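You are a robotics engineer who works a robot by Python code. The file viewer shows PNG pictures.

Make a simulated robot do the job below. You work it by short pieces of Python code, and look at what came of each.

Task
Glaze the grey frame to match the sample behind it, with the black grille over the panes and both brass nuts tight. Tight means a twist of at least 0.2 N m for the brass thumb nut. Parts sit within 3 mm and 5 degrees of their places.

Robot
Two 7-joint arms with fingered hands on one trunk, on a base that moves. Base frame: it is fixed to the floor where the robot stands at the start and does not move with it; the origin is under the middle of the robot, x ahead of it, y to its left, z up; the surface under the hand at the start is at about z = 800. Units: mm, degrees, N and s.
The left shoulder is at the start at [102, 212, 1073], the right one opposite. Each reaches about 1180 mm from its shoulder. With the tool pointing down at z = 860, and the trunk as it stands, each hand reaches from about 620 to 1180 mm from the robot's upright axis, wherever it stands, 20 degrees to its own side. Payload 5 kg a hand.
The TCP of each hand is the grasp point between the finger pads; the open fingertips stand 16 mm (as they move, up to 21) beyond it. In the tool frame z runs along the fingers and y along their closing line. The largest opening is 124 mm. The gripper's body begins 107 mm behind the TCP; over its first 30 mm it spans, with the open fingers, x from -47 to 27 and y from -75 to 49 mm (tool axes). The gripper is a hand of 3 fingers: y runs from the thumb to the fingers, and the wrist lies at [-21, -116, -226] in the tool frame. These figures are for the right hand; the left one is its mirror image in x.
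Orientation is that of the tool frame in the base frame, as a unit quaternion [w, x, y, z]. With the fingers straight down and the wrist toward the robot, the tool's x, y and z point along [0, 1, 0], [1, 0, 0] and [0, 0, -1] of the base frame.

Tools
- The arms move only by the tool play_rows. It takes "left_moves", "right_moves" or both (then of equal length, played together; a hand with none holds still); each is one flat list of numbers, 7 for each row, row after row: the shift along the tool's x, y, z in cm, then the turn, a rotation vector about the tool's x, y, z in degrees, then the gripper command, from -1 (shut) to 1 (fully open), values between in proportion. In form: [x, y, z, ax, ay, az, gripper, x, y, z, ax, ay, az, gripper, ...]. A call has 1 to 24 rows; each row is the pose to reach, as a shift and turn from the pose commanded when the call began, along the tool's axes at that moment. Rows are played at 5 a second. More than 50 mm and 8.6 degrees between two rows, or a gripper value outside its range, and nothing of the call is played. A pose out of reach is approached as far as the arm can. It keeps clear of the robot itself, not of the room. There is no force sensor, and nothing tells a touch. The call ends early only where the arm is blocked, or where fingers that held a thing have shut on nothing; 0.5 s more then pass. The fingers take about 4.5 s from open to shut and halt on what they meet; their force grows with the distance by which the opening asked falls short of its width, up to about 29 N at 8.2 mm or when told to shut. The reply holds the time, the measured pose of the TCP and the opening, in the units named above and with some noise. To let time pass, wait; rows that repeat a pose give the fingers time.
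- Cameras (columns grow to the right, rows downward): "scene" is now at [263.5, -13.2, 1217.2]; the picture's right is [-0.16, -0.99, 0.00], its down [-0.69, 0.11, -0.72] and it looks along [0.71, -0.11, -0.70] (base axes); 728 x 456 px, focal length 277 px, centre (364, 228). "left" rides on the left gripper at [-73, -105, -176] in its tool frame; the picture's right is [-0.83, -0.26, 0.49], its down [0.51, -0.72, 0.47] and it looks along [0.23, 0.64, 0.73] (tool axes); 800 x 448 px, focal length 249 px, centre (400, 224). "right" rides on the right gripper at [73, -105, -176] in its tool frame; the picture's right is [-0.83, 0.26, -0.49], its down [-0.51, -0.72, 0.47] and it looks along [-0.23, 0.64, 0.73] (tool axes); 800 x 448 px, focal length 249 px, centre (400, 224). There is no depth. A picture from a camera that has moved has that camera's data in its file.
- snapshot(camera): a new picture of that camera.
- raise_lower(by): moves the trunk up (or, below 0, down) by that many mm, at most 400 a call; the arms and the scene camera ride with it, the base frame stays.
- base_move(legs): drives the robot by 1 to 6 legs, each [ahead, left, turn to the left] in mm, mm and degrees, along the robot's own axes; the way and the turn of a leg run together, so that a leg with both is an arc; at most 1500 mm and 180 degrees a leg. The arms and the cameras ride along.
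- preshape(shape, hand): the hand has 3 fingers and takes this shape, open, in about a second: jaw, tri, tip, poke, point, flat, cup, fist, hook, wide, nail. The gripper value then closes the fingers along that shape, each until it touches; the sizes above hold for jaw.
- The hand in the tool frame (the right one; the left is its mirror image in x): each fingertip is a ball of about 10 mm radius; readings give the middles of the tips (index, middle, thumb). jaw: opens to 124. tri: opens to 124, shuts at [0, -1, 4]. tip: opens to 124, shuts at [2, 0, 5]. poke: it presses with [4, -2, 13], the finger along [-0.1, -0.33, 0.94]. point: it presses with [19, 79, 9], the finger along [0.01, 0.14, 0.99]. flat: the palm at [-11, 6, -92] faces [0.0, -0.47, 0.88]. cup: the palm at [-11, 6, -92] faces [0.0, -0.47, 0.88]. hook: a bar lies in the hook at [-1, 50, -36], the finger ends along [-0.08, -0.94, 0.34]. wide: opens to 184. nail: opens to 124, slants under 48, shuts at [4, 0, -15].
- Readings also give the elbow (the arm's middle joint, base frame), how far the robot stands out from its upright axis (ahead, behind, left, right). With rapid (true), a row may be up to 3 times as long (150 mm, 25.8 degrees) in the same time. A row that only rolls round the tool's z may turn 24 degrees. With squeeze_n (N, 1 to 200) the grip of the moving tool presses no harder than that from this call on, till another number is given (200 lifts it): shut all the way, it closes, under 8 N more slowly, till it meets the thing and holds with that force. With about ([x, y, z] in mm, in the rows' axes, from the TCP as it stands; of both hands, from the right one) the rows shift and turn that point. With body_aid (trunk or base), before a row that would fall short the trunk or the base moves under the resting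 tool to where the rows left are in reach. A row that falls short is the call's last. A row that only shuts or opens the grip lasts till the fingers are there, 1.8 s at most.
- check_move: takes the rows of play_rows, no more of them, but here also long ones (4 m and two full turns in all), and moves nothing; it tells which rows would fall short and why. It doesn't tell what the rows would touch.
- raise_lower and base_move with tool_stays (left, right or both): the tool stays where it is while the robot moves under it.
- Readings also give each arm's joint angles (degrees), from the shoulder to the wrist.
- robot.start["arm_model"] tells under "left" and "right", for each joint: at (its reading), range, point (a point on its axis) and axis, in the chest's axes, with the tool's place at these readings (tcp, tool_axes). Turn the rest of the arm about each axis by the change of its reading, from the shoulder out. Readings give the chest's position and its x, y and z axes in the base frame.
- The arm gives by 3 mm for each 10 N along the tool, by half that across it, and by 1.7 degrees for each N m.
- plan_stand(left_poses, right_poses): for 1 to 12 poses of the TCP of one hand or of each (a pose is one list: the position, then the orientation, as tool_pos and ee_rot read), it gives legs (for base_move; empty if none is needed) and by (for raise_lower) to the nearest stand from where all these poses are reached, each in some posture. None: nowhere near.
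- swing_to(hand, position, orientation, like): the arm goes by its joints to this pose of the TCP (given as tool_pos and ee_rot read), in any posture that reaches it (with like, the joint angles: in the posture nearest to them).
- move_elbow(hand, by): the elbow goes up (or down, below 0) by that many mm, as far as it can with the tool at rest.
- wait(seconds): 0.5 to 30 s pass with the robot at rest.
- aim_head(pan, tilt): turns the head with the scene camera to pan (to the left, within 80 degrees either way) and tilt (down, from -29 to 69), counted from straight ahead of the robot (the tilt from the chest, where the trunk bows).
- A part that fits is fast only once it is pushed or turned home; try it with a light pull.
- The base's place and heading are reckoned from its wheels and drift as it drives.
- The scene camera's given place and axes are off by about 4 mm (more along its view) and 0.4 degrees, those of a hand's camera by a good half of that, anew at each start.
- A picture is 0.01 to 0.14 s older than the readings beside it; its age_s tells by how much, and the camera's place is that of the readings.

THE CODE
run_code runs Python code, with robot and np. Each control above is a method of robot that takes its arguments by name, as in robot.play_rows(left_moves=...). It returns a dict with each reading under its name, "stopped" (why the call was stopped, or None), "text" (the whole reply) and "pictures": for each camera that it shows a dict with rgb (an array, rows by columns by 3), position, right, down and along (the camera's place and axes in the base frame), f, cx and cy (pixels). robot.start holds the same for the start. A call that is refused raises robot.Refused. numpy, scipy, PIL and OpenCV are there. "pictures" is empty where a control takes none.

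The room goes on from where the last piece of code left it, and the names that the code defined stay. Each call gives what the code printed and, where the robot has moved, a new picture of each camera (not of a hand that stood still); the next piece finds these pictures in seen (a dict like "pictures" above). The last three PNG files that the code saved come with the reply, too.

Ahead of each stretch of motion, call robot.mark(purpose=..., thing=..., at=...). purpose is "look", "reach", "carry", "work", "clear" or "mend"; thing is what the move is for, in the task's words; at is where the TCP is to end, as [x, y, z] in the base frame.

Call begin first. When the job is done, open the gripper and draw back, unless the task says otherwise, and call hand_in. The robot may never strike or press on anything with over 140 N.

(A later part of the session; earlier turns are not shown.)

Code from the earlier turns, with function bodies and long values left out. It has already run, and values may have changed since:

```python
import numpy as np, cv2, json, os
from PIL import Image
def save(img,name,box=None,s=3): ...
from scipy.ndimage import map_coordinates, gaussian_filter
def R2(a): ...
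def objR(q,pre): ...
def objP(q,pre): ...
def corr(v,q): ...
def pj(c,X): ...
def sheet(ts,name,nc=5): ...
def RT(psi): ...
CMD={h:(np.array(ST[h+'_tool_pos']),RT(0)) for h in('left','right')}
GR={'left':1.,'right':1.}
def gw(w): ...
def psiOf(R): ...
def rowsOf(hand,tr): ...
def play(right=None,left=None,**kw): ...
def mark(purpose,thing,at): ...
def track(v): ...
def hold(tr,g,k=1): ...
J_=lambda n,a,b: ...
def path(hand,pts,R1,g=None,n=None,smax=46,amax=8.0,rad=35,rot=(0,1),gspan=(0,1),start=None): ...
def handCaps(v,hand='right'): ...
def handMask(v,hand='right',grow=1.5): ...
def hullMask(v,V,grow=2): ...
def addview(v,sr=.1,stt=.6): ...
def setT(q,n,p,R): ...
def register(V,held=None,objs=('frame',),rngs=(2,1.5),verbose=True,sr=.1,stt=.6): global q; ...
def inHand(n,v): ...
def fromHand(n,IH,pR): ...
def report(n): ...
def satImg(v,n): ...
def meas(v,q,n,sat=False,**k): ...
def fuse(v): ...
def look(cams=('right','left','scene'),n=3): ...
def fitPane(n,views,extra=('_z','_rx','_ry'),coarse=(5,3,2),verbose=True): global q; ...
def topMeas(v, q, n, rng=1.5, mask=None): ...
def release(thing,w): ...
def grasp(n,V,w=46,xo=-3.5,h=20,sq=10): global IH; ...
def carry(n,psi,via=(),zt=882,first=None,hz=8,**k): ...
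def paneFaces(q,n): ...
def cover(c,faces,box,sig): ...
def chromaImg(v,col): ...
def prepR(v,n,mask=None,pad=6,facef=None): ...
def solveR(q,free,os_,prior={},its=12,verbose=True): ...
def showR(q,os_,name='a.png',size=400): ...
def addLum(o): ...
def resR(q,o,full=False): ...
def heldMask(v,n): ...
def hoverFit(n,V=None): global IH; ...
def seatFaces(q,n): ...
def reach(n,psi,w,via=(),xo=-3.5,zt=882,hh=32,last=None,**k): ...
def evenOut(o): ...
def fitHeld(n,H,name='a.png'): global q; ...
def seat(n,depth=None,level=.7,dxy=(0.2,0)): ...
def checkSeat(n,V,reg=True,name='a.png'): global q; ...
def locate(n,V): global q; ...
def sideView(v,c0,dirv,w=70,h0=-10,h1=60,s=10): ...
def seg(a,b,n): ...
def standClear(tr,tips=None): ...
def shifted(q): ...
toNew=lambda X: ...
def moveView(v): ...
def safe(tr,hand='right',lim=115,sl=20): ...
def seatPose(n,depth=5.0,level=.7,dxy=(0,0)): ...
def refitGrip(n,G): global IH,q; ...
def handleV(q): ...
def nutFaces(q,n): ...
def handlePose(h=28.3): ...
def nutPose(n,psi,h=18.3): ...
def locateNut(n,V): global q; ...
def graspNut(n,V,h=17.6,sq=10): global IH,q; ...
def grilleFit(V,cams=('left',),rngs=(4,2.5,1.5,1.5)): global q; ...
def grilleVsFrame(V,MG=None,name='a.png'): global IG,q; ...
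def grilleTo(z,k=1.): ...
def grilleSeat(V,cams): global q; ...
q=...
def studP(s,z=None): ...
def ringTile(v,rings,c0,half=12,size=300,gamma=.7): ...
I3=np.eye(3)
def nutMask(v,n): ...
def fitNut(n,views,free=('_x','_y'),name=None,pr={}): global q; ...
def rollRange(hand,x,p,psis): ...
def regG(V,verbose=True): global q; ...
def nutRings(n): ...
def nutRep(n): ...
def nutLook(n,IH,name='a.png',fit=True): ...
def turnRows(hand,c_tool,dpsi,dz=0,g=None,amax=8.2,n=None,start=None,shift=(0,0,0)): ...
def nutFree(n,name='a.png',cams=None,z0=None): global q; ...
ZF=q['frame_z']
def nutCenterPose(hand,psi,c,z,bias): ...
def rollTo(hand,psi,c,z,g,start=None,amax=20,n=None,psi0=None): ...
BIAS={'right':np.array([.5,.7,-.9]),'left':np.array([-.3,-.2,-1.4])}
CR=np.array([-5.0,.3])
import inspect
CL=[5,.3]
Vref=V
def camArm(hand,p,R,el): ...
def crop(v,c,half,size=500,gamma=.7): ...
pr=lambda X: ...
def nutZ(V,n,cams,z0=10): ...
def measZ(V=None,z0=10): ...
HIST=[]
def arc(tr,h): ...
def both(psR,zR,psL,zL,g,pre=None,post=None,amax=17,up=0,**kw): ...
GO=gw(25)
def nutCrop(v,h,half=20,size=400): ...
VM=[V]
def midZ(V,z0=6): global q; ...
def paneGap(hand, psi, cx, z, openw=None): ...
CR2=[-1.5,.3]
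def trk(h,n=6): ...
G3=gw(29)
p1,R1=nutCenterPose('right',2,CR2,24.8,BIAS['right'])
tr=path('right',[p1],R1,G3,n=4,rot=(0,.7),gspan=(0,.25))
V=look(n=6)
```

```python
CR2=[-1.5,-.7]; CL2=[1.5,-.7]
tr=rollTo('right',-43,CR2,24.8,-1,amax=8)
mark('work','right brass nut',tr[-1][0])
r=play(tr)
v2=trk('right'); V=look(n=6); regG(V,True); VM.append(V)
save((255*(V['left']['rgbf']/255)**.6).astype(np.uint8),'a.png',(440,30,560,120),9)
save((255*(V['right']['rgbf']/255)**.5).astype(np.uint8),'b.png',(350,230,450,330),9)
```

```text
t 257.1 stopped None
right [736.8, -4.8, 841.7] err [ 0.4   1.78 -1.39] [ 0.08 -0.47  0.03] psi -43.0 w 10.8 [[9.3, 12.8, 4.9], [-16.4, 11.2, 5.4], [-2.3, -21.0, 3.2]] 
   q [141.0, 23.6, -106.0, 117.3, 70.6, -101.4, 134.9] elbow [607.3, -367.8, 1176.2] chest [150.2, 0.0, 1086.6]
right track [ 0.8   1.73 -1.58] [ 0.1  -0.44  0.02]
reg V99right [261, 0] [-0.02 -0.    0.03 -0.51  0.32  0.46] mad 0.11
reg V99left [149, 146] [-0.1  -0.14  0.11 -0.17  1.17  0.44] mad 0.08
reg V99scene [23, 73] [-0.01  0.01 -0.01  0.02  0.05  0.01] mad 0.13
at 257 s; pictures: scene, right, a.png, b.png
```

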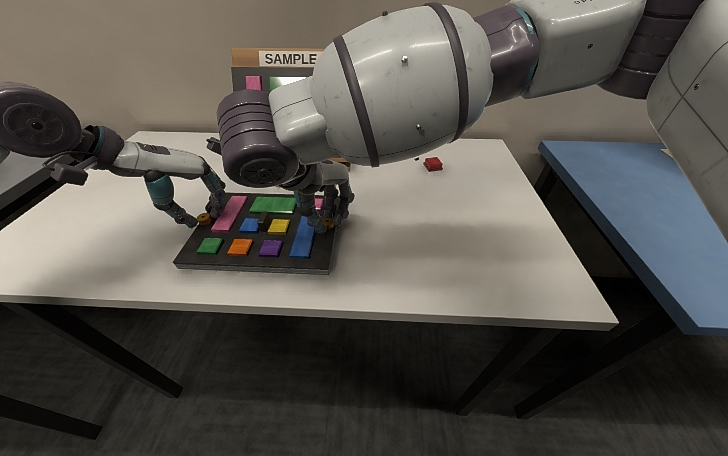

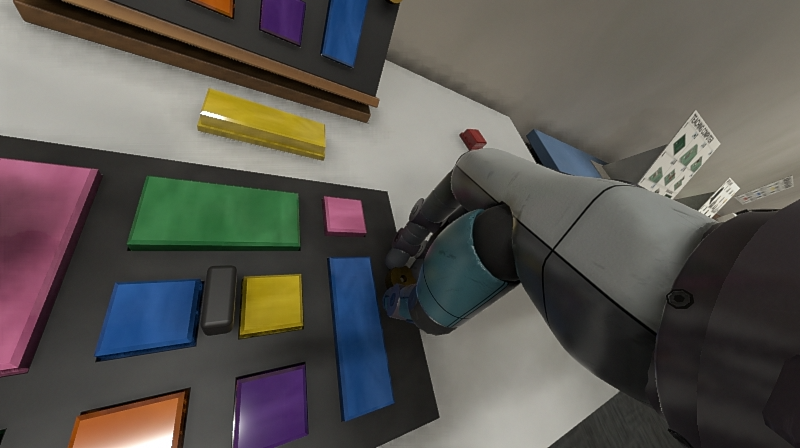

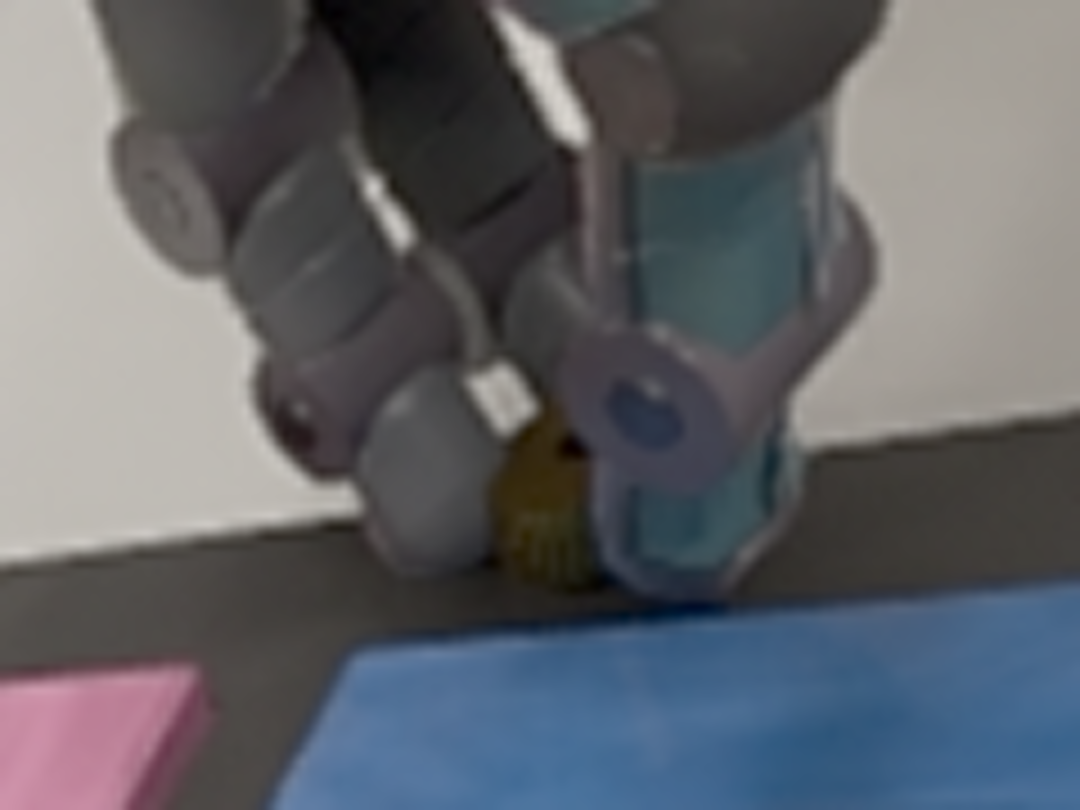

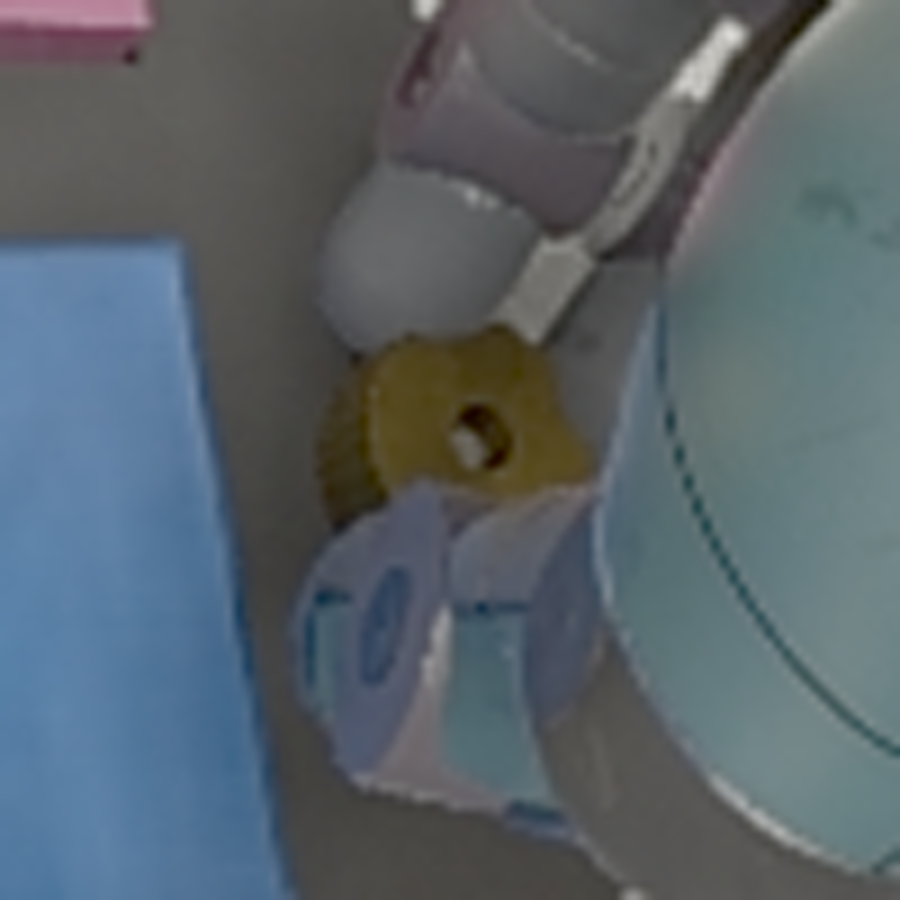

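```python
G3=gw(27)
r=play([(*CMD['right'],G3)])
v3=trk('right'); V=look(n=6); regG(V,False); VM.append(V)
save((255*(V['right']['rgbf']/255)**.5).astype(np.uint8),'b.png',(350,230,450,330),9)
```

```text
t 258.6 stopped None
right [736.6, -7.1, 841.8] err [ 0.2  -0.52 -1.29] [-0.07 -0.41 -0.23] psi -43.2 w 27.8 [[8.3, 24.3, 5.5], [-16.0, 24.3, 4.1], [0.2, -25.3, 4.8]] 
   q [141.0, 23.7, -106.0, 117.4, 70.6, -101.5, 135.0] elbow [609.0, -373.5, 1175.8] chest [150.0, -0.2, 1086.6]
right track [ 0.49 -0.48 -1.08] [-0.02 -0.44 -0.18]
at 259 s; pictures: scene, right, b.png
```

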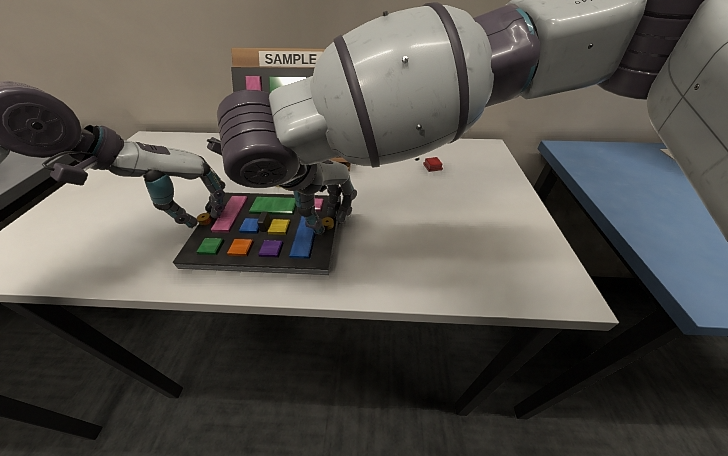

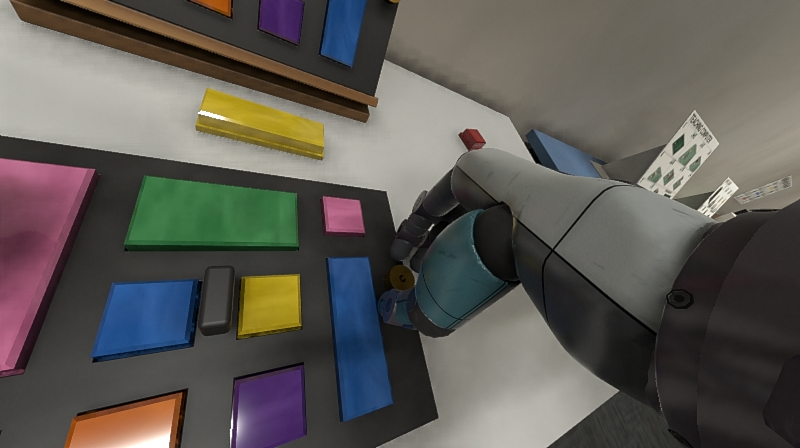

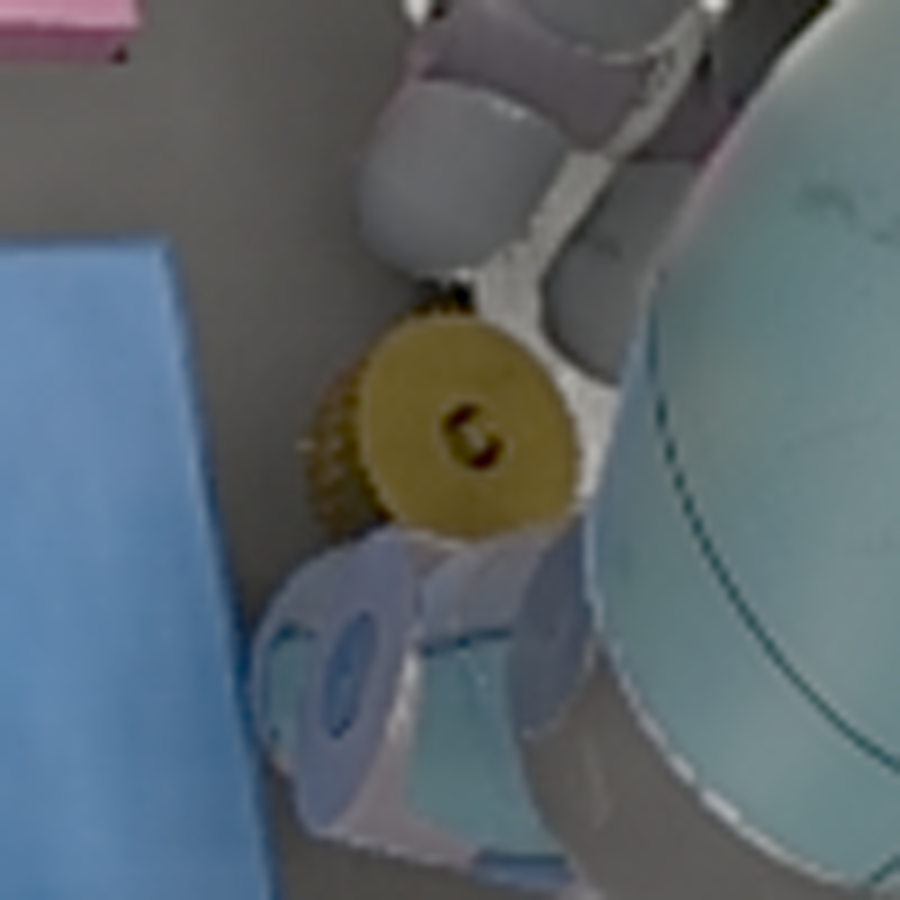

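```python
def topMap(v,n,z,res=.25,R=13):
    s=1 if n=='nut1' else -1; g=np.arange(-R,R+res/2,res); X,Y=np.meshgrid(g,g)
    P=objP(q,n)+np.c_[-Y.ravel(),-X.ravel(),np.full(X.size,15.)]; uv=pj(corr(v,q),P)-.5
    return np.stack([map_coordinates(v['rgbf'][...,k],uv.T[::-1],order=3).reshape(X.shape) for k in range(3)],-1),np.hypot(X,Y)
def topEnh(v,n,size=420,gain=12):
    import io,contextlib
    s=1 if n=='nut1' else -1; z=q[n+'_z']
    with contextlib.redirect_stdout(io.StringIO()): fitNut(n,[v],('_x','_y'),None,{})
    im,rr=topMap(v,n,z); L=np.log(im[...,:2].mean(-1)+1); m=(rr>4.5)&(rr<10.3)&(im[...,2]<.55*im[...,0])
    g=np.linspace(-1,1,L.shape[0]); X,Y=np.meshgrid(g,g); A=np.stack([X*0+1,X,Y],-1); L=L-A@np.linalg.lstsq(A[m],L[m],rcond=None)[0]
    o=np.clip(128+L*128*gain,0,255); o[~m]=128
    return cv2.resize(np.repeat(o[...,None],3,-1).astype(np.uint8),(size,size)),L,m
W=look(n=30); regG(W,False)
setT(q,'nut2',studP(-1,6.2),I3); setT(q,'nut1',studP(1,7.4),I3)
sheet([topEnh(W['right'],'nut2')[0],topEnh(VM[0]['right'],'nut2')[0],topEnh(VM[0]['left'],'nut2')[0],topEnh(W['left'],'nut1')[0],topEnh(VM[0]['left'],'nut1')[0],topEnh(VM[0]['right'],'nut1')[0]],'a.png',3)
```

```text
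at 259 s; pictures: a.png
```

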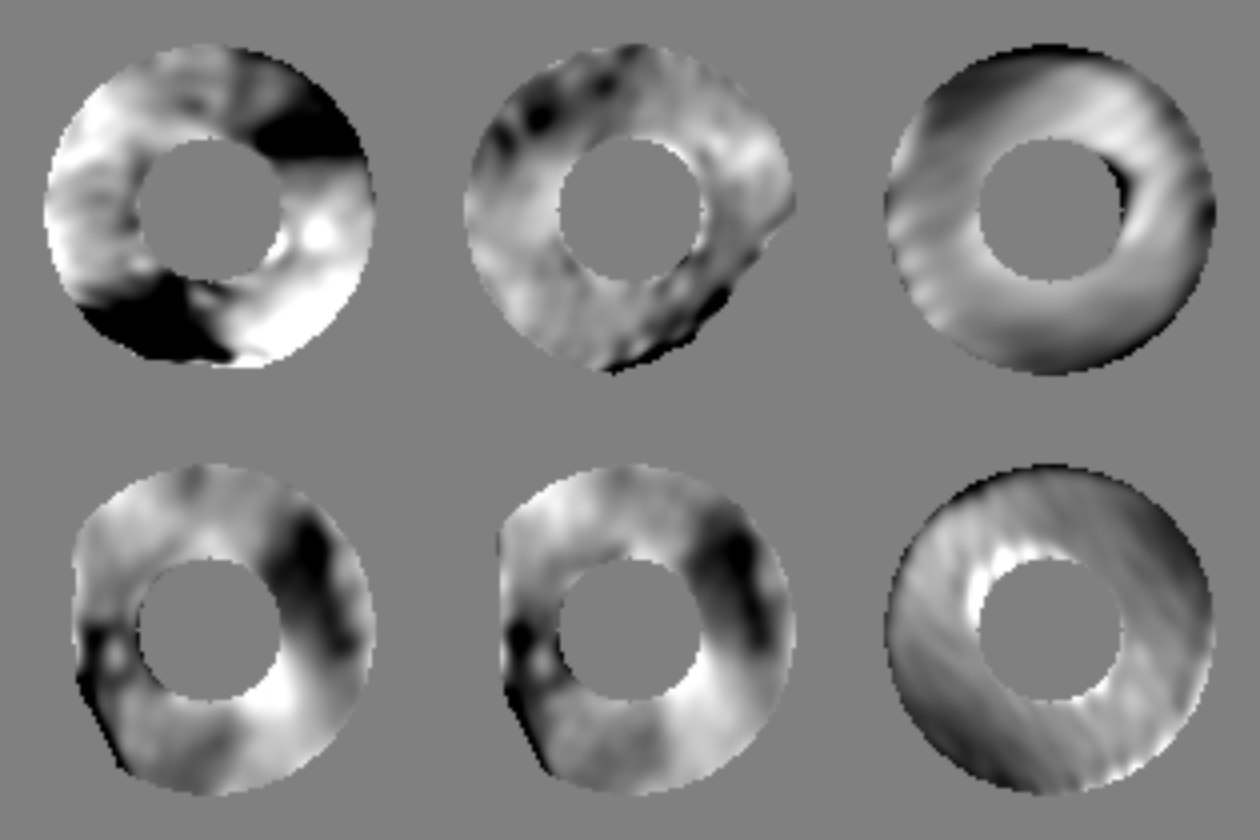

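```python
import io,contextlib
def knurl(v,n,z0,span=60):
    s=1 if n=='nut1' else -1; setT(q,n,studP(s,z0),I3)
    with contextlib.redirect_stdout(io.StringIO()): fitNut(n,[v],('_x','_y'),None,{})
    c=corr(v,q); d=c['position']-objP(q,n); a0=round(np.degrees(np.arctan2(d[1],d[0]))/10)*10; an=a0+np.arange(-span,span+.1,.5); zs=np.arange(14.5,3.9,-.25)
    A,Z=np.meshgrid(np.radians(an),zs); P=objP(q,n)+np.c_[11.8*np.cos(A.ravel()),11.8*np.sin(A.ravel()),Z.ravel()]; uv=pj(c,P)-.5
    im=np.stack([map_coordinates(v['rgbf'][...,k],uv.T[::-1],order=3).reshape(A.shape) for k in range(3)],-1)
    return an,im
from scipy.ndimage import gaussian_filter1d
def kspec(an,im,Ns=range(16,70,2),lim=None):
    L=np.log(im[8:-8,:,:2].mean((0,2))+1); L=L-gaussian_filter1d(L,14); w=np.hanning(len(L))
    if lim: w=np.zeros(len(L)); m=(an>=lim[0])&(an<=lim[1]); w[m]=np.hanning(m.sum())
    return {N:(L*w*np.exp(-1j*N*np.radians(an))).sum()/w.sum() for N in Ns}
tiles=[]
for v,n,z in((Vref['right'],'nut1',10.8),(VM[0]['right'],'nut1',7.3),(VM[1]['right'],'nut1',7.3),(Vref['left'],'nut2',9),(VM[0]['left'],'nut2',5.6),(VM[1]['left'],'nut2',5.6),(W['left'],'nut2',5.6)):
    an,im=knurl(v,n,z); S=kspec(an,im); N=sorted(S,key=lambda k:-abs(S[k]))[:3]; print(n,an[0],[(k,round(abs(S[k]),3),round(np.degrees(np.angle(S[k])))) for k in N])
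    tiles.append(cv2.resize(np.clip(im*150/im[...,0].mean(),0,255).astype(np.uint8),(1200,130)))
Image.fromarray(np.vstack(tiles)).save('a.png')
```

```text
nut1 -190.0 [(30, np.float64(0.083), -48), (32, np.float64(0.068), -154), (28, np.float64(0.062), 63)]
nut1 -190.0 [(30, np.float64(0.067), 6), (32, np.float64(0.045), -99), (28, np.float64(0.045), 107)]
nut1 -190.0 [(30, np.float64(0.067), 3), (32, np.float64(0.057), -92), (36, np.float64(0.052), 129)]
nut2 40.0 [(24, np.float64(0.016), 67), (26, np.float64(0.012), -128), (32, np.float64(0.011), 170)]
nut2 40.0 [(32, np.float64(0.017), -108), (30, np.float64(0.015), 81), (24, np.float64(0.013), -141)]
nut2 40.0 [(26, np.float64(0.018), -48), (24, np.float64(0.014), 141), (28, np.float64(0.011), 126)]
nut2 40.0 [(16, np.float64(0.074), -64), (18, np.float64(0.06), 83), (20, np.float64(0.046), -137)]
at 259 s; pictures: a.png
```

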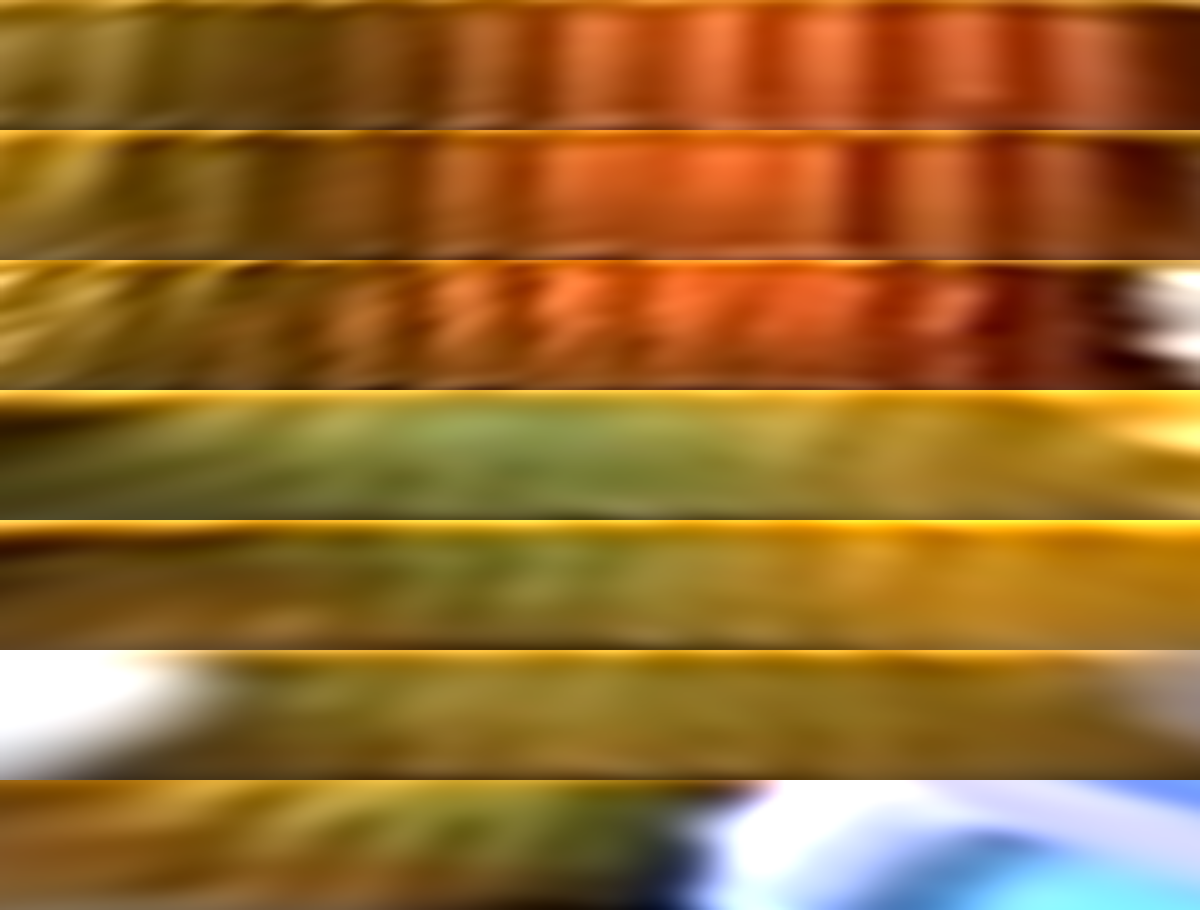

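```python
def kphase(v,n,z0,fit=True):
    s=1 if n=='nut1' else -1; setT(q,n,studP(s,z0),I3)
    with contextlib.redirect_stdout(io.StringIO()): fitNut(n,[v],('_x','_y'),None,{})
    c=corr(v,q); C=objP(q,n); m=pj(c,C+[0,0,9]).astype(int); U,Wv=np.meshgrid(np.arange(m[0]-30,m[0]+31),np.arange(max(0,m[1]-30),m[1]+31))
    d=np.array(c['along'])+((U+.5-c['cx'])/c['f'])[...,None]*np.array(c['right'])+((Wv+.5-c['cy'])/c['f'])[...,None]*np.array(c['down']); o=np.array(c['position'])-C
    A=(d[...,:2]**2).sum(-1); B=d[...,:2]@o[:2]; D=B*B-A*(o[:2]@o[:2]-11.8**2); t=(-B-np.sqrt(np.maximum(D,0)))/A; P=o+t[...,None]*d
    th=np.arctan2(P[...,1],P[...,0]); rel=(th-np.arctan2(o[1],o[0])+np.pi)%(2*np.pi)-np.pi; im=v['rgbf'][Wv,U]
    br=(im[...,2]<.6*im[...,0]); br=cv2.erode(br.astype(np.uint8),np.ones((3,3),np.uint8))>0
    ok=(D>0)&(P[...,2]>5.5)&(P[...,2]<13.3)&(abs(rel)<1)&br
    L=np.log(im[...,:2].mean(-1)+1)[ok]; x=rel[ok]; z=P[...,2][ok]/10
    if ok.sum()<20: return None
    X=np.c_[np.cos(30*th[ok]),np.sin(30*th[ok]),x*0+1,x,x*x,x**3,z,x*z]; b=np.linalg.lstsq(X,L,rcond=None)[0]; res=L-X@b
    return 'n=%d amp %.3f±%.3f ridge at %.1f deg'%(ok.sum(),np.hypot(*b[:2]),res.std()*np.sqrt(2/ok.sum()),np.degrees(np.arctan2(b[1],b[0]))/30%12)
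for i,Vv in enumerate(VM+[W]):
    print(i,'R-nut own:',kphase(Vv['right'],'nut2',6.3),'| opp:',kphase(Vv['left'],'nut2',5.6))
    print('   L-nut own:',kphase(Vv['left'],'nut1',7.6),'| opp:',kphase(Vv['right'],'nut1',7.2) if i<2 else '')
```

```text
0 R-nut own: n=55 amp 0.030±0.009 ridge at 2.7 deg | opp: n=119 amp 0.037±0.009 ridge at 8.7 deg
   L-nut own: n=51 amp 0.004±0.023 ridge at 3.0 deg | opp: n=191 amp 0.158±0.014 ridge at 11.4 deg
1 R-nut own: n=50 amp 0.044±0.014 ridge at 1.1 deg | opp: n=95 amp 0.005±0.008 ridge at 11.4 deg
   L-nut own: n=54 amp 0.035±0.029 ridge at 3.6 deg | opp: n=288 amp 0.128±0.011 ridge at 0.0 deg
2 R-nut own: n=45 amp 0.066±0.011 ridge at 7.2 deg | opp: n=27 amp 0.190±0.020 ridge at 8.3 deg
   L-nut own: n=56 amp 0.017±0.024 ridge at 1.1 deg | opp: 
3 R-nut own: n=59 amp 0.109±0.023 ridge at 11.1 deg | opp: n=49 amp 0.073±0.017 ridge at 7.6 deg
   L-nut own: n=55 amp 0.021±0.027 ridge at 2.4 deg | opp: 
4 R-nut own: n=60 amp 0.105±0.023 ridge at 11.2 deg | opp: n=49 amp 0.073±0.017 ridge at 7.7 deg
   L-nut own: n=55 amp 0.019±0.027 ridge at 2.5 deg | opp:
at 259 s; pictures: none, as the robot has not moved
```

```python
def duo(a,b,post=None,lag=None,**kw):
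    n=max(len(a),len(b))
    if lag=='right': a=[(*CMD['right'],GR['right'])]*(n-len(a))+a
    if lag=='left': b=[(*CMD['left'],GR['left'])]*(n-len(b))+b
    a=a+[a[-1]]*(n-len(a)); b=b+[b[-1]]*(n-len(b))
    if post is not None: a=hold(a,post); b=hold(b,post)
    dm=min(np.linalg.norm(x[0]+x[1]@[73,-105,-176]-y[0]-y[1]@[-73,-105,-176]) for x,y in zip(a,b)); print('camera gap',round(dm)); assert dm>75
    c=robot.check_move(left_moves=rowsOf('left',b),right_moves=rowsOf('right',a))['text']; assert 'every row is in reach' in c,c
    mark('work','both brass nuts',a[-1][0]); return play(a,b,**kw)
a=rollTo('right',-1,CR2,24.8,G3,amax=17); b=rollTo('left',40,CL,28.4,GO,amax=17)
r=duo(a,b,post=-1)
V=look(n=10); regG(V,False); VM.append(V); print(track(V['right']),track(V['left']))
print('R',kphase(V['right'],'nut2',6.3)); print('L',kphase(V['left'],'nut1',7.6),kphase(V['right'],'nut1',7.2))
```

```text
camera gap 104
t 262.3 stopped None
right [736.2, -6.0, 840.9] err [ 0.61 -0.29 -2.19] [-0.08 -0.4  -0.3 ] psi -1.3 w 14.6 [[7.7, 16.0, 5.0], [-16.6, 11.4, 4.7], [0.5, -21.7, 2.9]] 
   q [142.4, 34.1, -107.7, 125.2, 57.4, -78.4, 98.8] elbow [570.5, -451.5, 1174.8] chest [151.9, 0.6, 1084.8]
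left [790.1, 240.2, 845.2] err [ 0.01  1.46 -1.99] [ 0.06 -0.15 -0.05] psi 39.9 w 14.5 [[-9.3, 13.9, 5.4], [15.5, 13.7, 4.7], [2.7, -20.5, 3.7]] 
   q [125.9, 53.4, -89.0, 120.4, 53.6, -100.4, 103.4] elbow [481.4, 577.7, 1068.6] chest [151.9, 0.6, 1084.8]
(array([ 0.97,  0.02, -1.89]), array([-0.03, -0.46, -0.31])) (array([ 0.11,  1.28, -1.87]), array([-0.01, -0.18, -0.09]))
R n=51 amp 0.067±0.012 ridge at 6.3 deg
Traceback (most recent call last):
  File "code131", line 3, in kphase
    with contextlib.redirect_stdout(io.StringIO()): fitNut(n,[v],('_x','_y'),None,{})
                                                    ~~~~~~^^^^^^^^^^^^^^^^^^^^^^^^^^^
  File "code85", line 17, in fitNut
    q=solveR(q,[n+s for s in free],os_,pr,verbose=it==1,its=6)
  File "code34", line 54, in solveR
    r=f(x); mu=1e-3
  File "code34", line 52, in f
    qq=dict(q); qq.update(zip(free,x)); r=np.concatenate([resR(qq,o) for o in os_]); r=np.sign(r)*np.sqrt(2*(np.sqrt(1+r*r)-1))
                                          ~~~~~~~~~~~~~~^^^^^^^^^^^^^^^^^^^^^^^^^^^
ValueError: need at least one array to concatenate
at 262 s; pictures: scene, right, left
```

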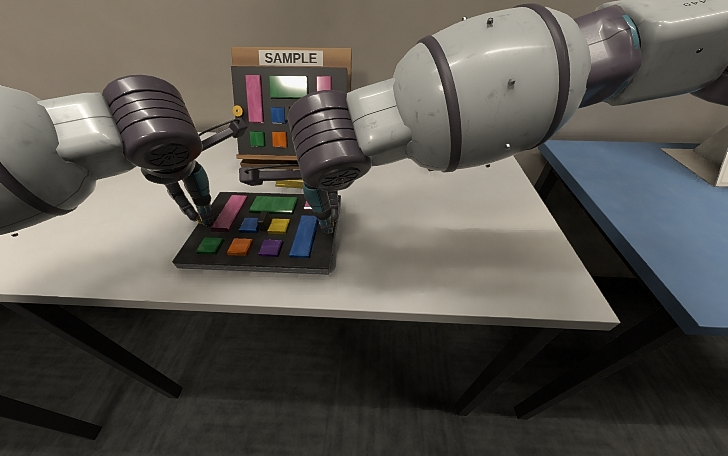

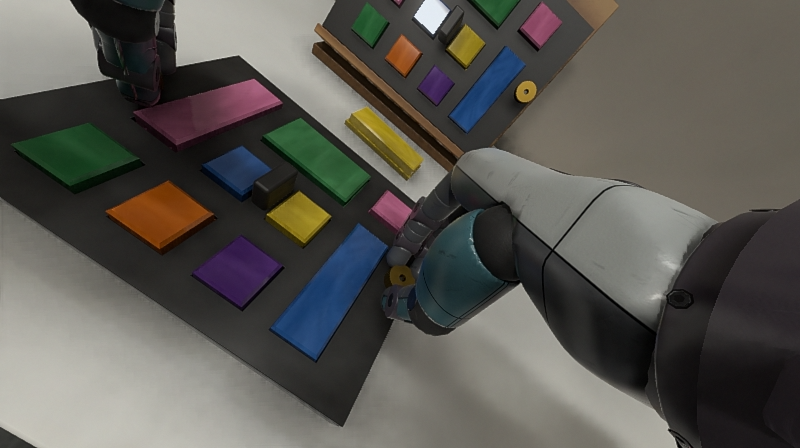

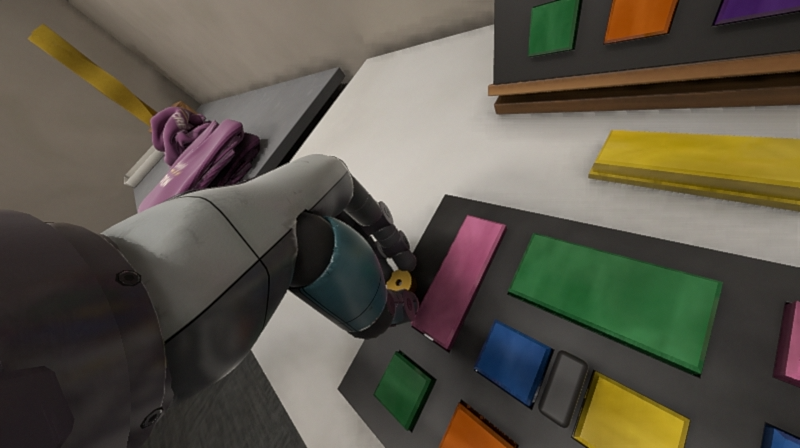

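```python
b=rollTo('left',-105,CL,28.4,-1,amax=17); a=rollTo('right',-43,CR2,24.8,-1,amax=8)
r=duo(a,b,lag='right')
V=look(n=10); regG(V,False); VM.append(V); print(track(V['right']),track(V['left']))
print('R',kphase(V['right'],'nut2',6.3)); measZ(V,6)
r=play([(*CMD['right'],G3)],[(*CMD['left'],GO)])
V=look(n=10); regG(V,False); VM.append(V); print(track(V['right']),track(V['left']))
print('R',kphase(V['right'],'nut2',6.3)); measZ(V,6); _=measZ(W,6)
```

```text
camera gap 104
t 264.8 stopped None
right [737.5, -4.3, 841.2] err [ 1.1   2.28 -1.89] [ 0.12 -0.57 -0.08] psi -43.1 w 12.6 [[8.2, 10.9, 3.1], [-15.8, 11.6, 4.4], [-2.3, -21.3, 3.0]] 
   q [140.3, 23.7, -105.2, 117.4, 70.1, -102.3, 134.8] elbow [610.2, -370.6, 1172.0] chest [151.1, -0.8, 1084.7]
left [783.4, 243.6, 845.2] err [ 1.05 -0.74 -1.99] [-0.7  -0.02 -0.4 ] psi -105.4 w 14.6 [[-9.5, 14.5, 4.9], [15.9, 14.7, 5.0], [1.6, -20.3, 3.2]] 
   q [121.3, 56.3, -82.8, 93.9, 122.3, -79.1, -70.8] elbow [461.8, 593.0, 1052.0] chest [151.1, -0.8, 1084.7]
(array([ 1.44,  2.28, -2.09]), array([ 0.08, -0.57,  0.02])) (array([ 1.05, -0.76, -1.83]), array([-0.68,  0.04, -0.36]))
R n=35 amp 0.064±0.044 ridge at 8.4 deg
right nut [np.float64(3.19), np.float64(6.3)] left nut [np.float64(6.33), np.float64(6.5)]
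t 266.3 stopped None
right [737.3, -6.2, 841.7] err [ 0.9   0.38 -1.39] [-0.13 -0.56 -0.08] psi -43.1 w 28.7 [[8.2, 22.0, 5.3], [-15.3, 22.5, 5.2], [0.3, -24.5, 3.4]] 
   q [140.4, 23.7, -105.2, 117.3, 70.2, -102.4, 134.8] elbow [610.2, -370.6, 1172.0] chest [151.6, 0.9, 1085.3]
left [781.7, 244.6, 845.1] err [-0.65  0.26 -2.09] [-0.23  0.03 -0.06] psi -105.1 w 23.0 [[-9.2, 20.2, 5.2], [15.2, 20.1, 6.3], [2.0, -22.9, 3.2]] 
   q [121.4, 56.4, -82.9, 93.9, 122.0, -79.1, -70.3] elbow [461.8, 593.0, 1052.0] chest [151.6, 0.9, 1085.3]
(array([ 1.17,  0.4 , -1.66]), array([-0.18, -0.54, -0.12])) (array([-0.68, -0.18, -2.02]), array([-0.26,  0.12, -0.07]))
R n=62 amp 0.080±0.022 ridge at 2.9 deg
right nut [np.float64(5.34), np.float64(7.09)] left nut [np.float64(7.47), np.float64(7.43)]
right nut [np.float64(4.97), np.float64(7.3)] left nut [np.float64(8.27), np.float64(7.39)]
at 266 s; pictures: scene, right, left
```

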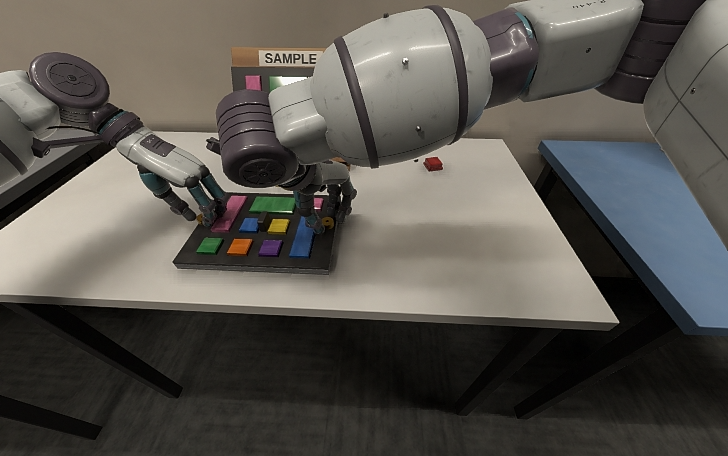

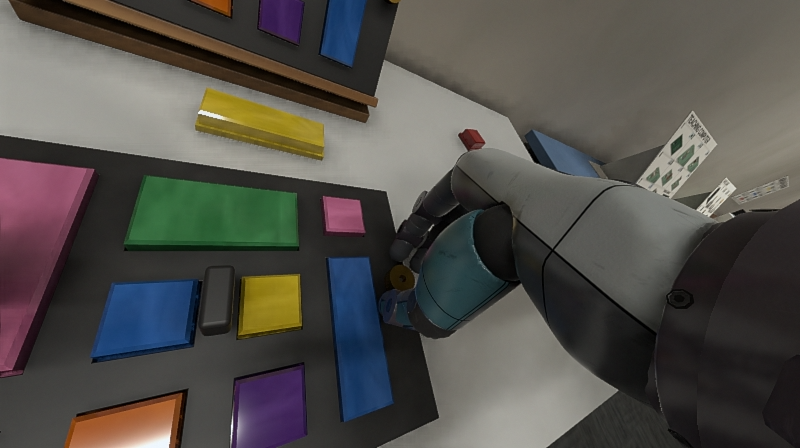

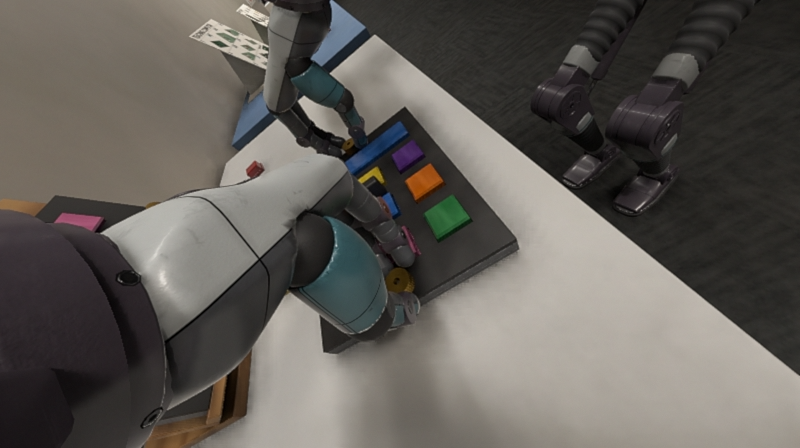

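```python
p0,R0=CMD['right']
a=rollTo('right',122,CR,28.4,GO,amax=17); n=len(a); zt=a[-1][0][2]
b=arc(rollTo('left',40,CL,28.2,GO,amax=17,n=n),1.8)
zs=[p0[2]+1.4,p0[2]+2.4,p0[2]+3.4,p0[2]+4.4]+[zt+1.8]*(n-6)+[zt+.9,zt]
a=[(np.array([p[0],p[1],z]),R,g) for (p,R,g),z in zip(a,zs)]
print([(round(psiOf(R)),round(p[2]-ZF-.9,1),round(paneGap('right',psiOf(R),-3,p[2]-ZF-.9,25),1)) for p,R,g in a])
r=duo(a,b,post=-1,squeeze_n=9)
V=measZ(z0=6); HIST.append(V)
```

```text
[(-38, np.float64(26.2), np.float64(2.3)), (-22, np.float64(27.2), np.float64(7.2)), (-7, np.float64(28.2), np.float64(3.9)), (9, np.float64(29.2), np.float64(1.6)), (24, np.float64(30.2), np.float64(1.3)), (40, np.float64(30.2), np.float64(1.1)), (55, np.float64(30.2), np.float64(1.1)), (70, np.float64(30.2), np.float64(1.2)), (86, np.float64(30.2), np.float64(1.0)), (101, np.float64(30.2), np.float64(0.9)), (117, np.float64(29.3), np.float64(-0.0)), (122, np.float64(28.4), np.float64(-0.9))]
camera gap 244
t 270.7 stopped None
right [730.3, -9.3, 846.1] err [-0.48  0.8  -0.59] [ 0.02 -0.47 -0.2 ] psi 121.8 w 17.5 [[8.5, 16.2, 4.5], [-16.0, 17.8, 4.9], [-0.2, -17.9, 3.3]] 
   q [126.5, 37.1, -89.7, 99.3, 122.4, -72.2, -64.8] elbow [571.7, -468.5, 1074.2] chest [151.4, 0.8, 1085.0]
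left [789.2, 238.9, 846.0] err [-0.89  0.16 -0.99] [-0.05 -0.1  -0.31] psi 39.7 w 16.5 [[-8.6, 14.6, 5.4], [15.9, 15.7, 4.6], [1.4, -19.3, 2.6]] 
   q [127.3, 53.4, -90.8, 120.5, 54.2, -99.5, 104.0] elbow [480.1, 575.4, 1076.9] chest [151.4, 0.8, 1085.0]
right nut [np.float64(5.61), np.float64(7.21)] left nut [np.float64(6.33), np.float64(6.58)]
at 271 s; pictures: scene, right, left
```

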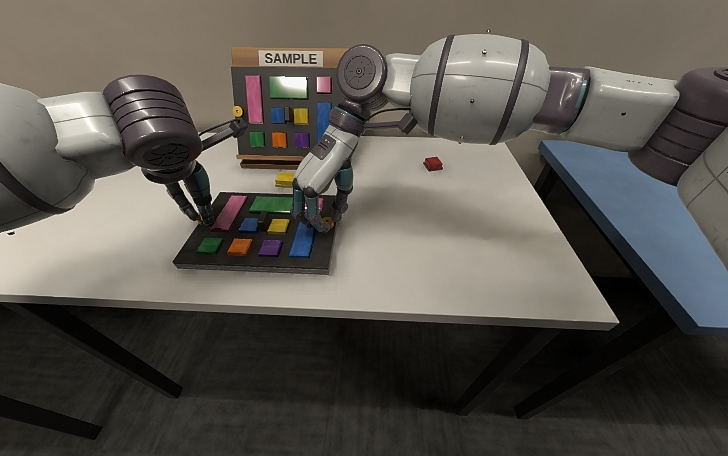

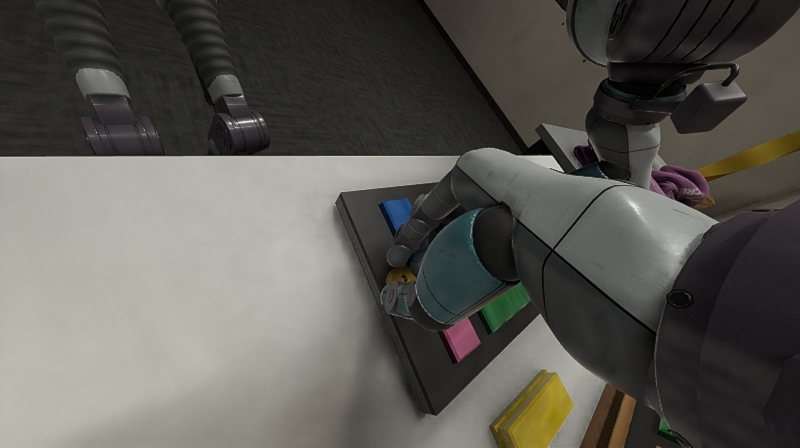

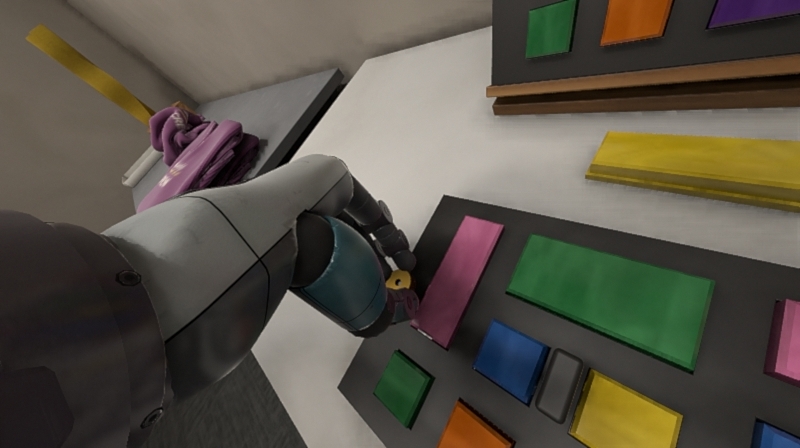

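```python
r=both(-45,26.8,-105,28.0,-1)
V=measZ(z0=6); HIST.append(V)
print(track(V['right']),track(V['left']))
sheet([nutCrop(W_[h],h) for h in('right','left') for W_ in HIST[-4:]],'a.png',4)
```

```text
t 273.7 stopped None
right [737.3, -2.1, 844.7] err [-0.89  1.35 -0.39] [ 0.37 -0.59  0.03] psi -45.0 w 15.3 [[8.2, 13.8, 3.3], [-15.3, 17.6, 5.6], [0.6, -18.9, 3.7]] 
   q [140.4, 23.1, -104.9, 116.5, 71.2, -103.0, 136.4] elbow [608.9, -364.7, 1170.9] chest [150.0, -0.2, 1086.0]
left [782.7, 243.2, 846.9] err [ 0.35 -1.14  0.11] [-0.43 -0.64  0.05] psi -104.9 w 15.6 [[-8.9, 12.6, 4.2], [15.9, 15.7, 4.6], [1.4, -19.3, 3.0]] 
   q [122.7, 56.7, -84.4, 94.3, 122.5, -78.0, -70.8] elbow [460.0, 591.4, 1054.1] chest [150.0, -0.2, 1086.0]
right nut [np.float64(4.15), np.float64(6.67)] left nut [np.float64(5.02), np.float64(6.47)]
(array([-0.39,  1.49, -0.57]), array([ 0.32, -0.66,  0.03])) (array([ 0.39, -0.93,  0.26]), array([-0.38, -0.6 ,  0.02]))
at 274 s; pictures: scene, right, left, a.png
```

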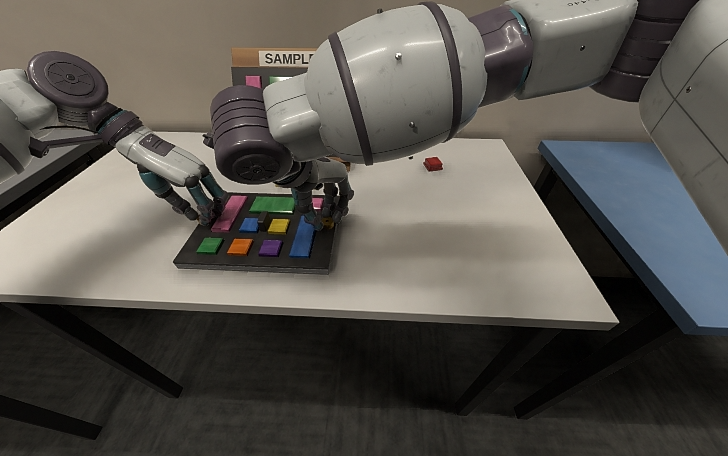

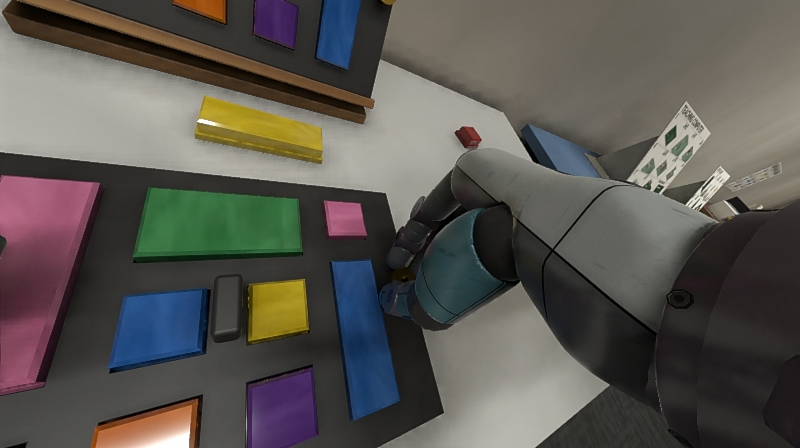

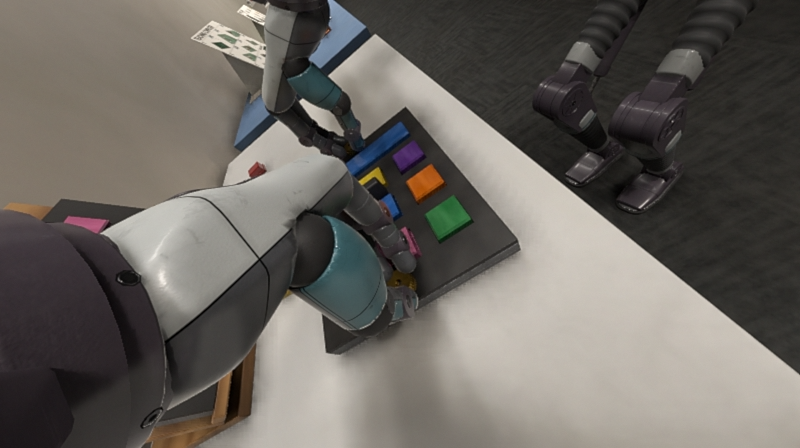

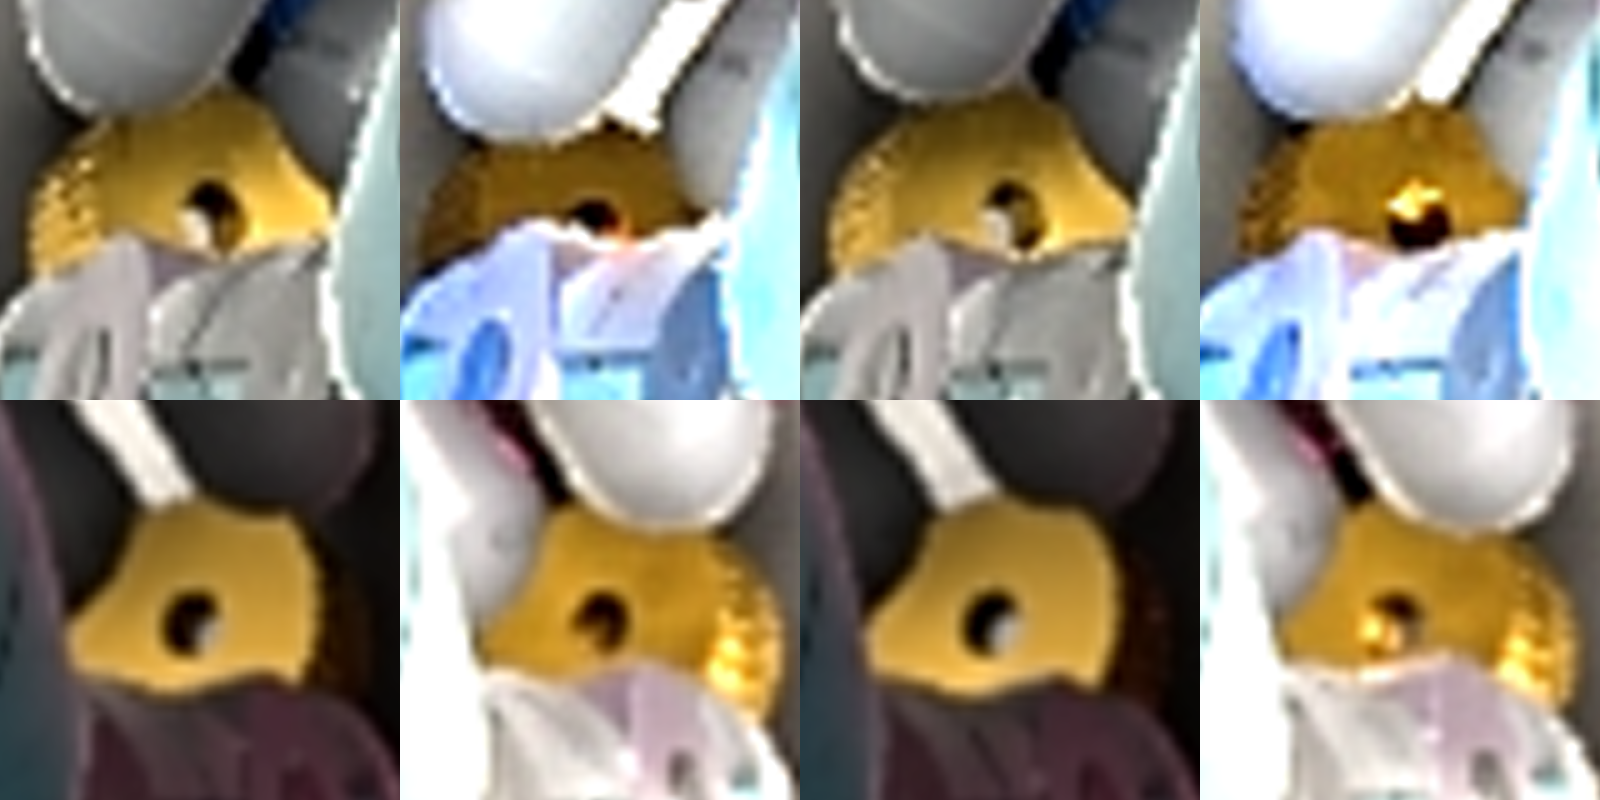

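```python
mark('work','both brass nuts',CMD['right'][0])
r=play([(*CMD['right'],GO)],[(*CMD['left'],GO)])
V=look(n=10); regG(V,False); VM.append(V); print(track(V['right']),track(V['left']))
print('R',kphase(V['right'],'nut2',6.3)); measZ(V,6)
r=both(12,30.2,-52,30.2,GO,up=.5)
V=look(n=12); regG(V,True); VM.append(V); midZ(V)
print('R',kphase(V['right'],'nut2',6.3),kphase(V['left'],'nut2',5.6)); print('L',kphase(V['right'],'nut1',6.5))
```

```text
t 275.2 stopped None
right [738.3, -3.2, 844.6] err [ 0.11  0.25 -0.49] [-0.12 -0.3   0.28] psi -44.7 w 26.5 [[8.2, 19.4, 3.8], [-15.8, 21.3, 5.1], [-0.2, -23.5, 2.7]] 
   q [140.4, 23.0, -104.9, 116.3, 71.5, -103.2, 135.9] elbow [608.9, -364.7, 1170.9] chest [151.5, -0.4, 1084.2]
left [782.4, 244.4, 845.7] err [ 0.05  0.06 -1.09] [-0.14 -0.21 -0.06] psi -105.1 w 25.2 [[-8.9, 19.4, 4.1], [15.4, 22.4, 4.3], [2.1, -22.6, 3.6]] 
   q [122.6, 56.6, -84.5, 94.1, 122.6, -78.3, -70.7] elbow [459.9, 592.4, 1055.2] chest [151.5, -0.4, 1084.2]
(array([ 0.2 ,  0.01, -0.43]), array([-0.09, -0.31,  0.19])) (array([ 0.37,  0.33, -1.28]), array([-0.19, -0.15, -0.07]))
R n=47 amp 0.032±0.025 ridge at 2.0 deg
right nut [np.float64(5.63), np.float64(7.22)] left nut [np.float64(7.86), np.float64(7.11)]
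t 276.9 stopped None
right [734.4, -2.8, 847.3] err [ 0.87 -0.43 -1.19] [-0.06 -0.25  0.02] psi 12.0 w 24.9 [[7.9, 20.2, 5.5], [-15.8, 21.3, 5.1], [1.1, -24.4, 4.0]] 
   q [143.0, 37.2, -107.9, 125.6, 57.6, -69.2, 85.5] elbow [556.7, -473.4, 1174.0] chest [151.2, -0.4, 1083.9]
left [782.5, 239.5, 848.5] err [-0.48 -0.42 -0.49] [-0.14 -0.29 -0.19] psi -52.2 w 25.6 [[-9.1, 21.9, 5.2], [15.8, 22.0, 4.6], [1.4, -22.7, 3.6]] 
   q [126.6, 66.2, -89.7, 111.8, 94.9, -53.2, -8.2] elbow [392.0, 634.2, 1070.4] chest [151.2, -0.4, 1083.9]
reg V109right [191, 191] [ 0.05  0.05 -0.04 -1.18 -0.09  0.55] mad 0.07
reg V109left [147, 148] [-0.11 -0.03 -0.05 -0.13  0.87 -0.15] mad 0.07
reg V109scene [29, 74] [-0.02  0.   -0.01  0.01  0.08  0.  ] mad 0.13
nut2 {'right': np.float64(6.67), 'left': np.float64(5.52), 'scene': None}
nut2_x=735.15±0.06, nut2_y=-4.91±0.08, nut2_z=823.73±0.07 rms 0.42
nut2 bottom off stud (a,b,z over frame) [-0.07  1.2   6.34] top [-0.07  1.2  21.34]
nut1 {'right': np.float64(6.4), 'left': np.float64(7.18), 'scene': np.float64(6.69)}
nut1_x=786.54±0.07, nut1_y=242.43±0.06, nut1_z=824.05±0.06 rms 0.46
nut1 bottom off stud (a,b,z over frame) [-0.23 -0.18  6.66] top [-0.23 -0.18 21.66]
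R n=48 amp 0.038±0.009 ridge at 11.7 deg n=120 amp 0.005±0.011 ridge at 8.6 deg
L n=184 amp 0.122±0.012 ridge at 11.8 deg
at 277 s; pictures: scene, right, left, a.png
```

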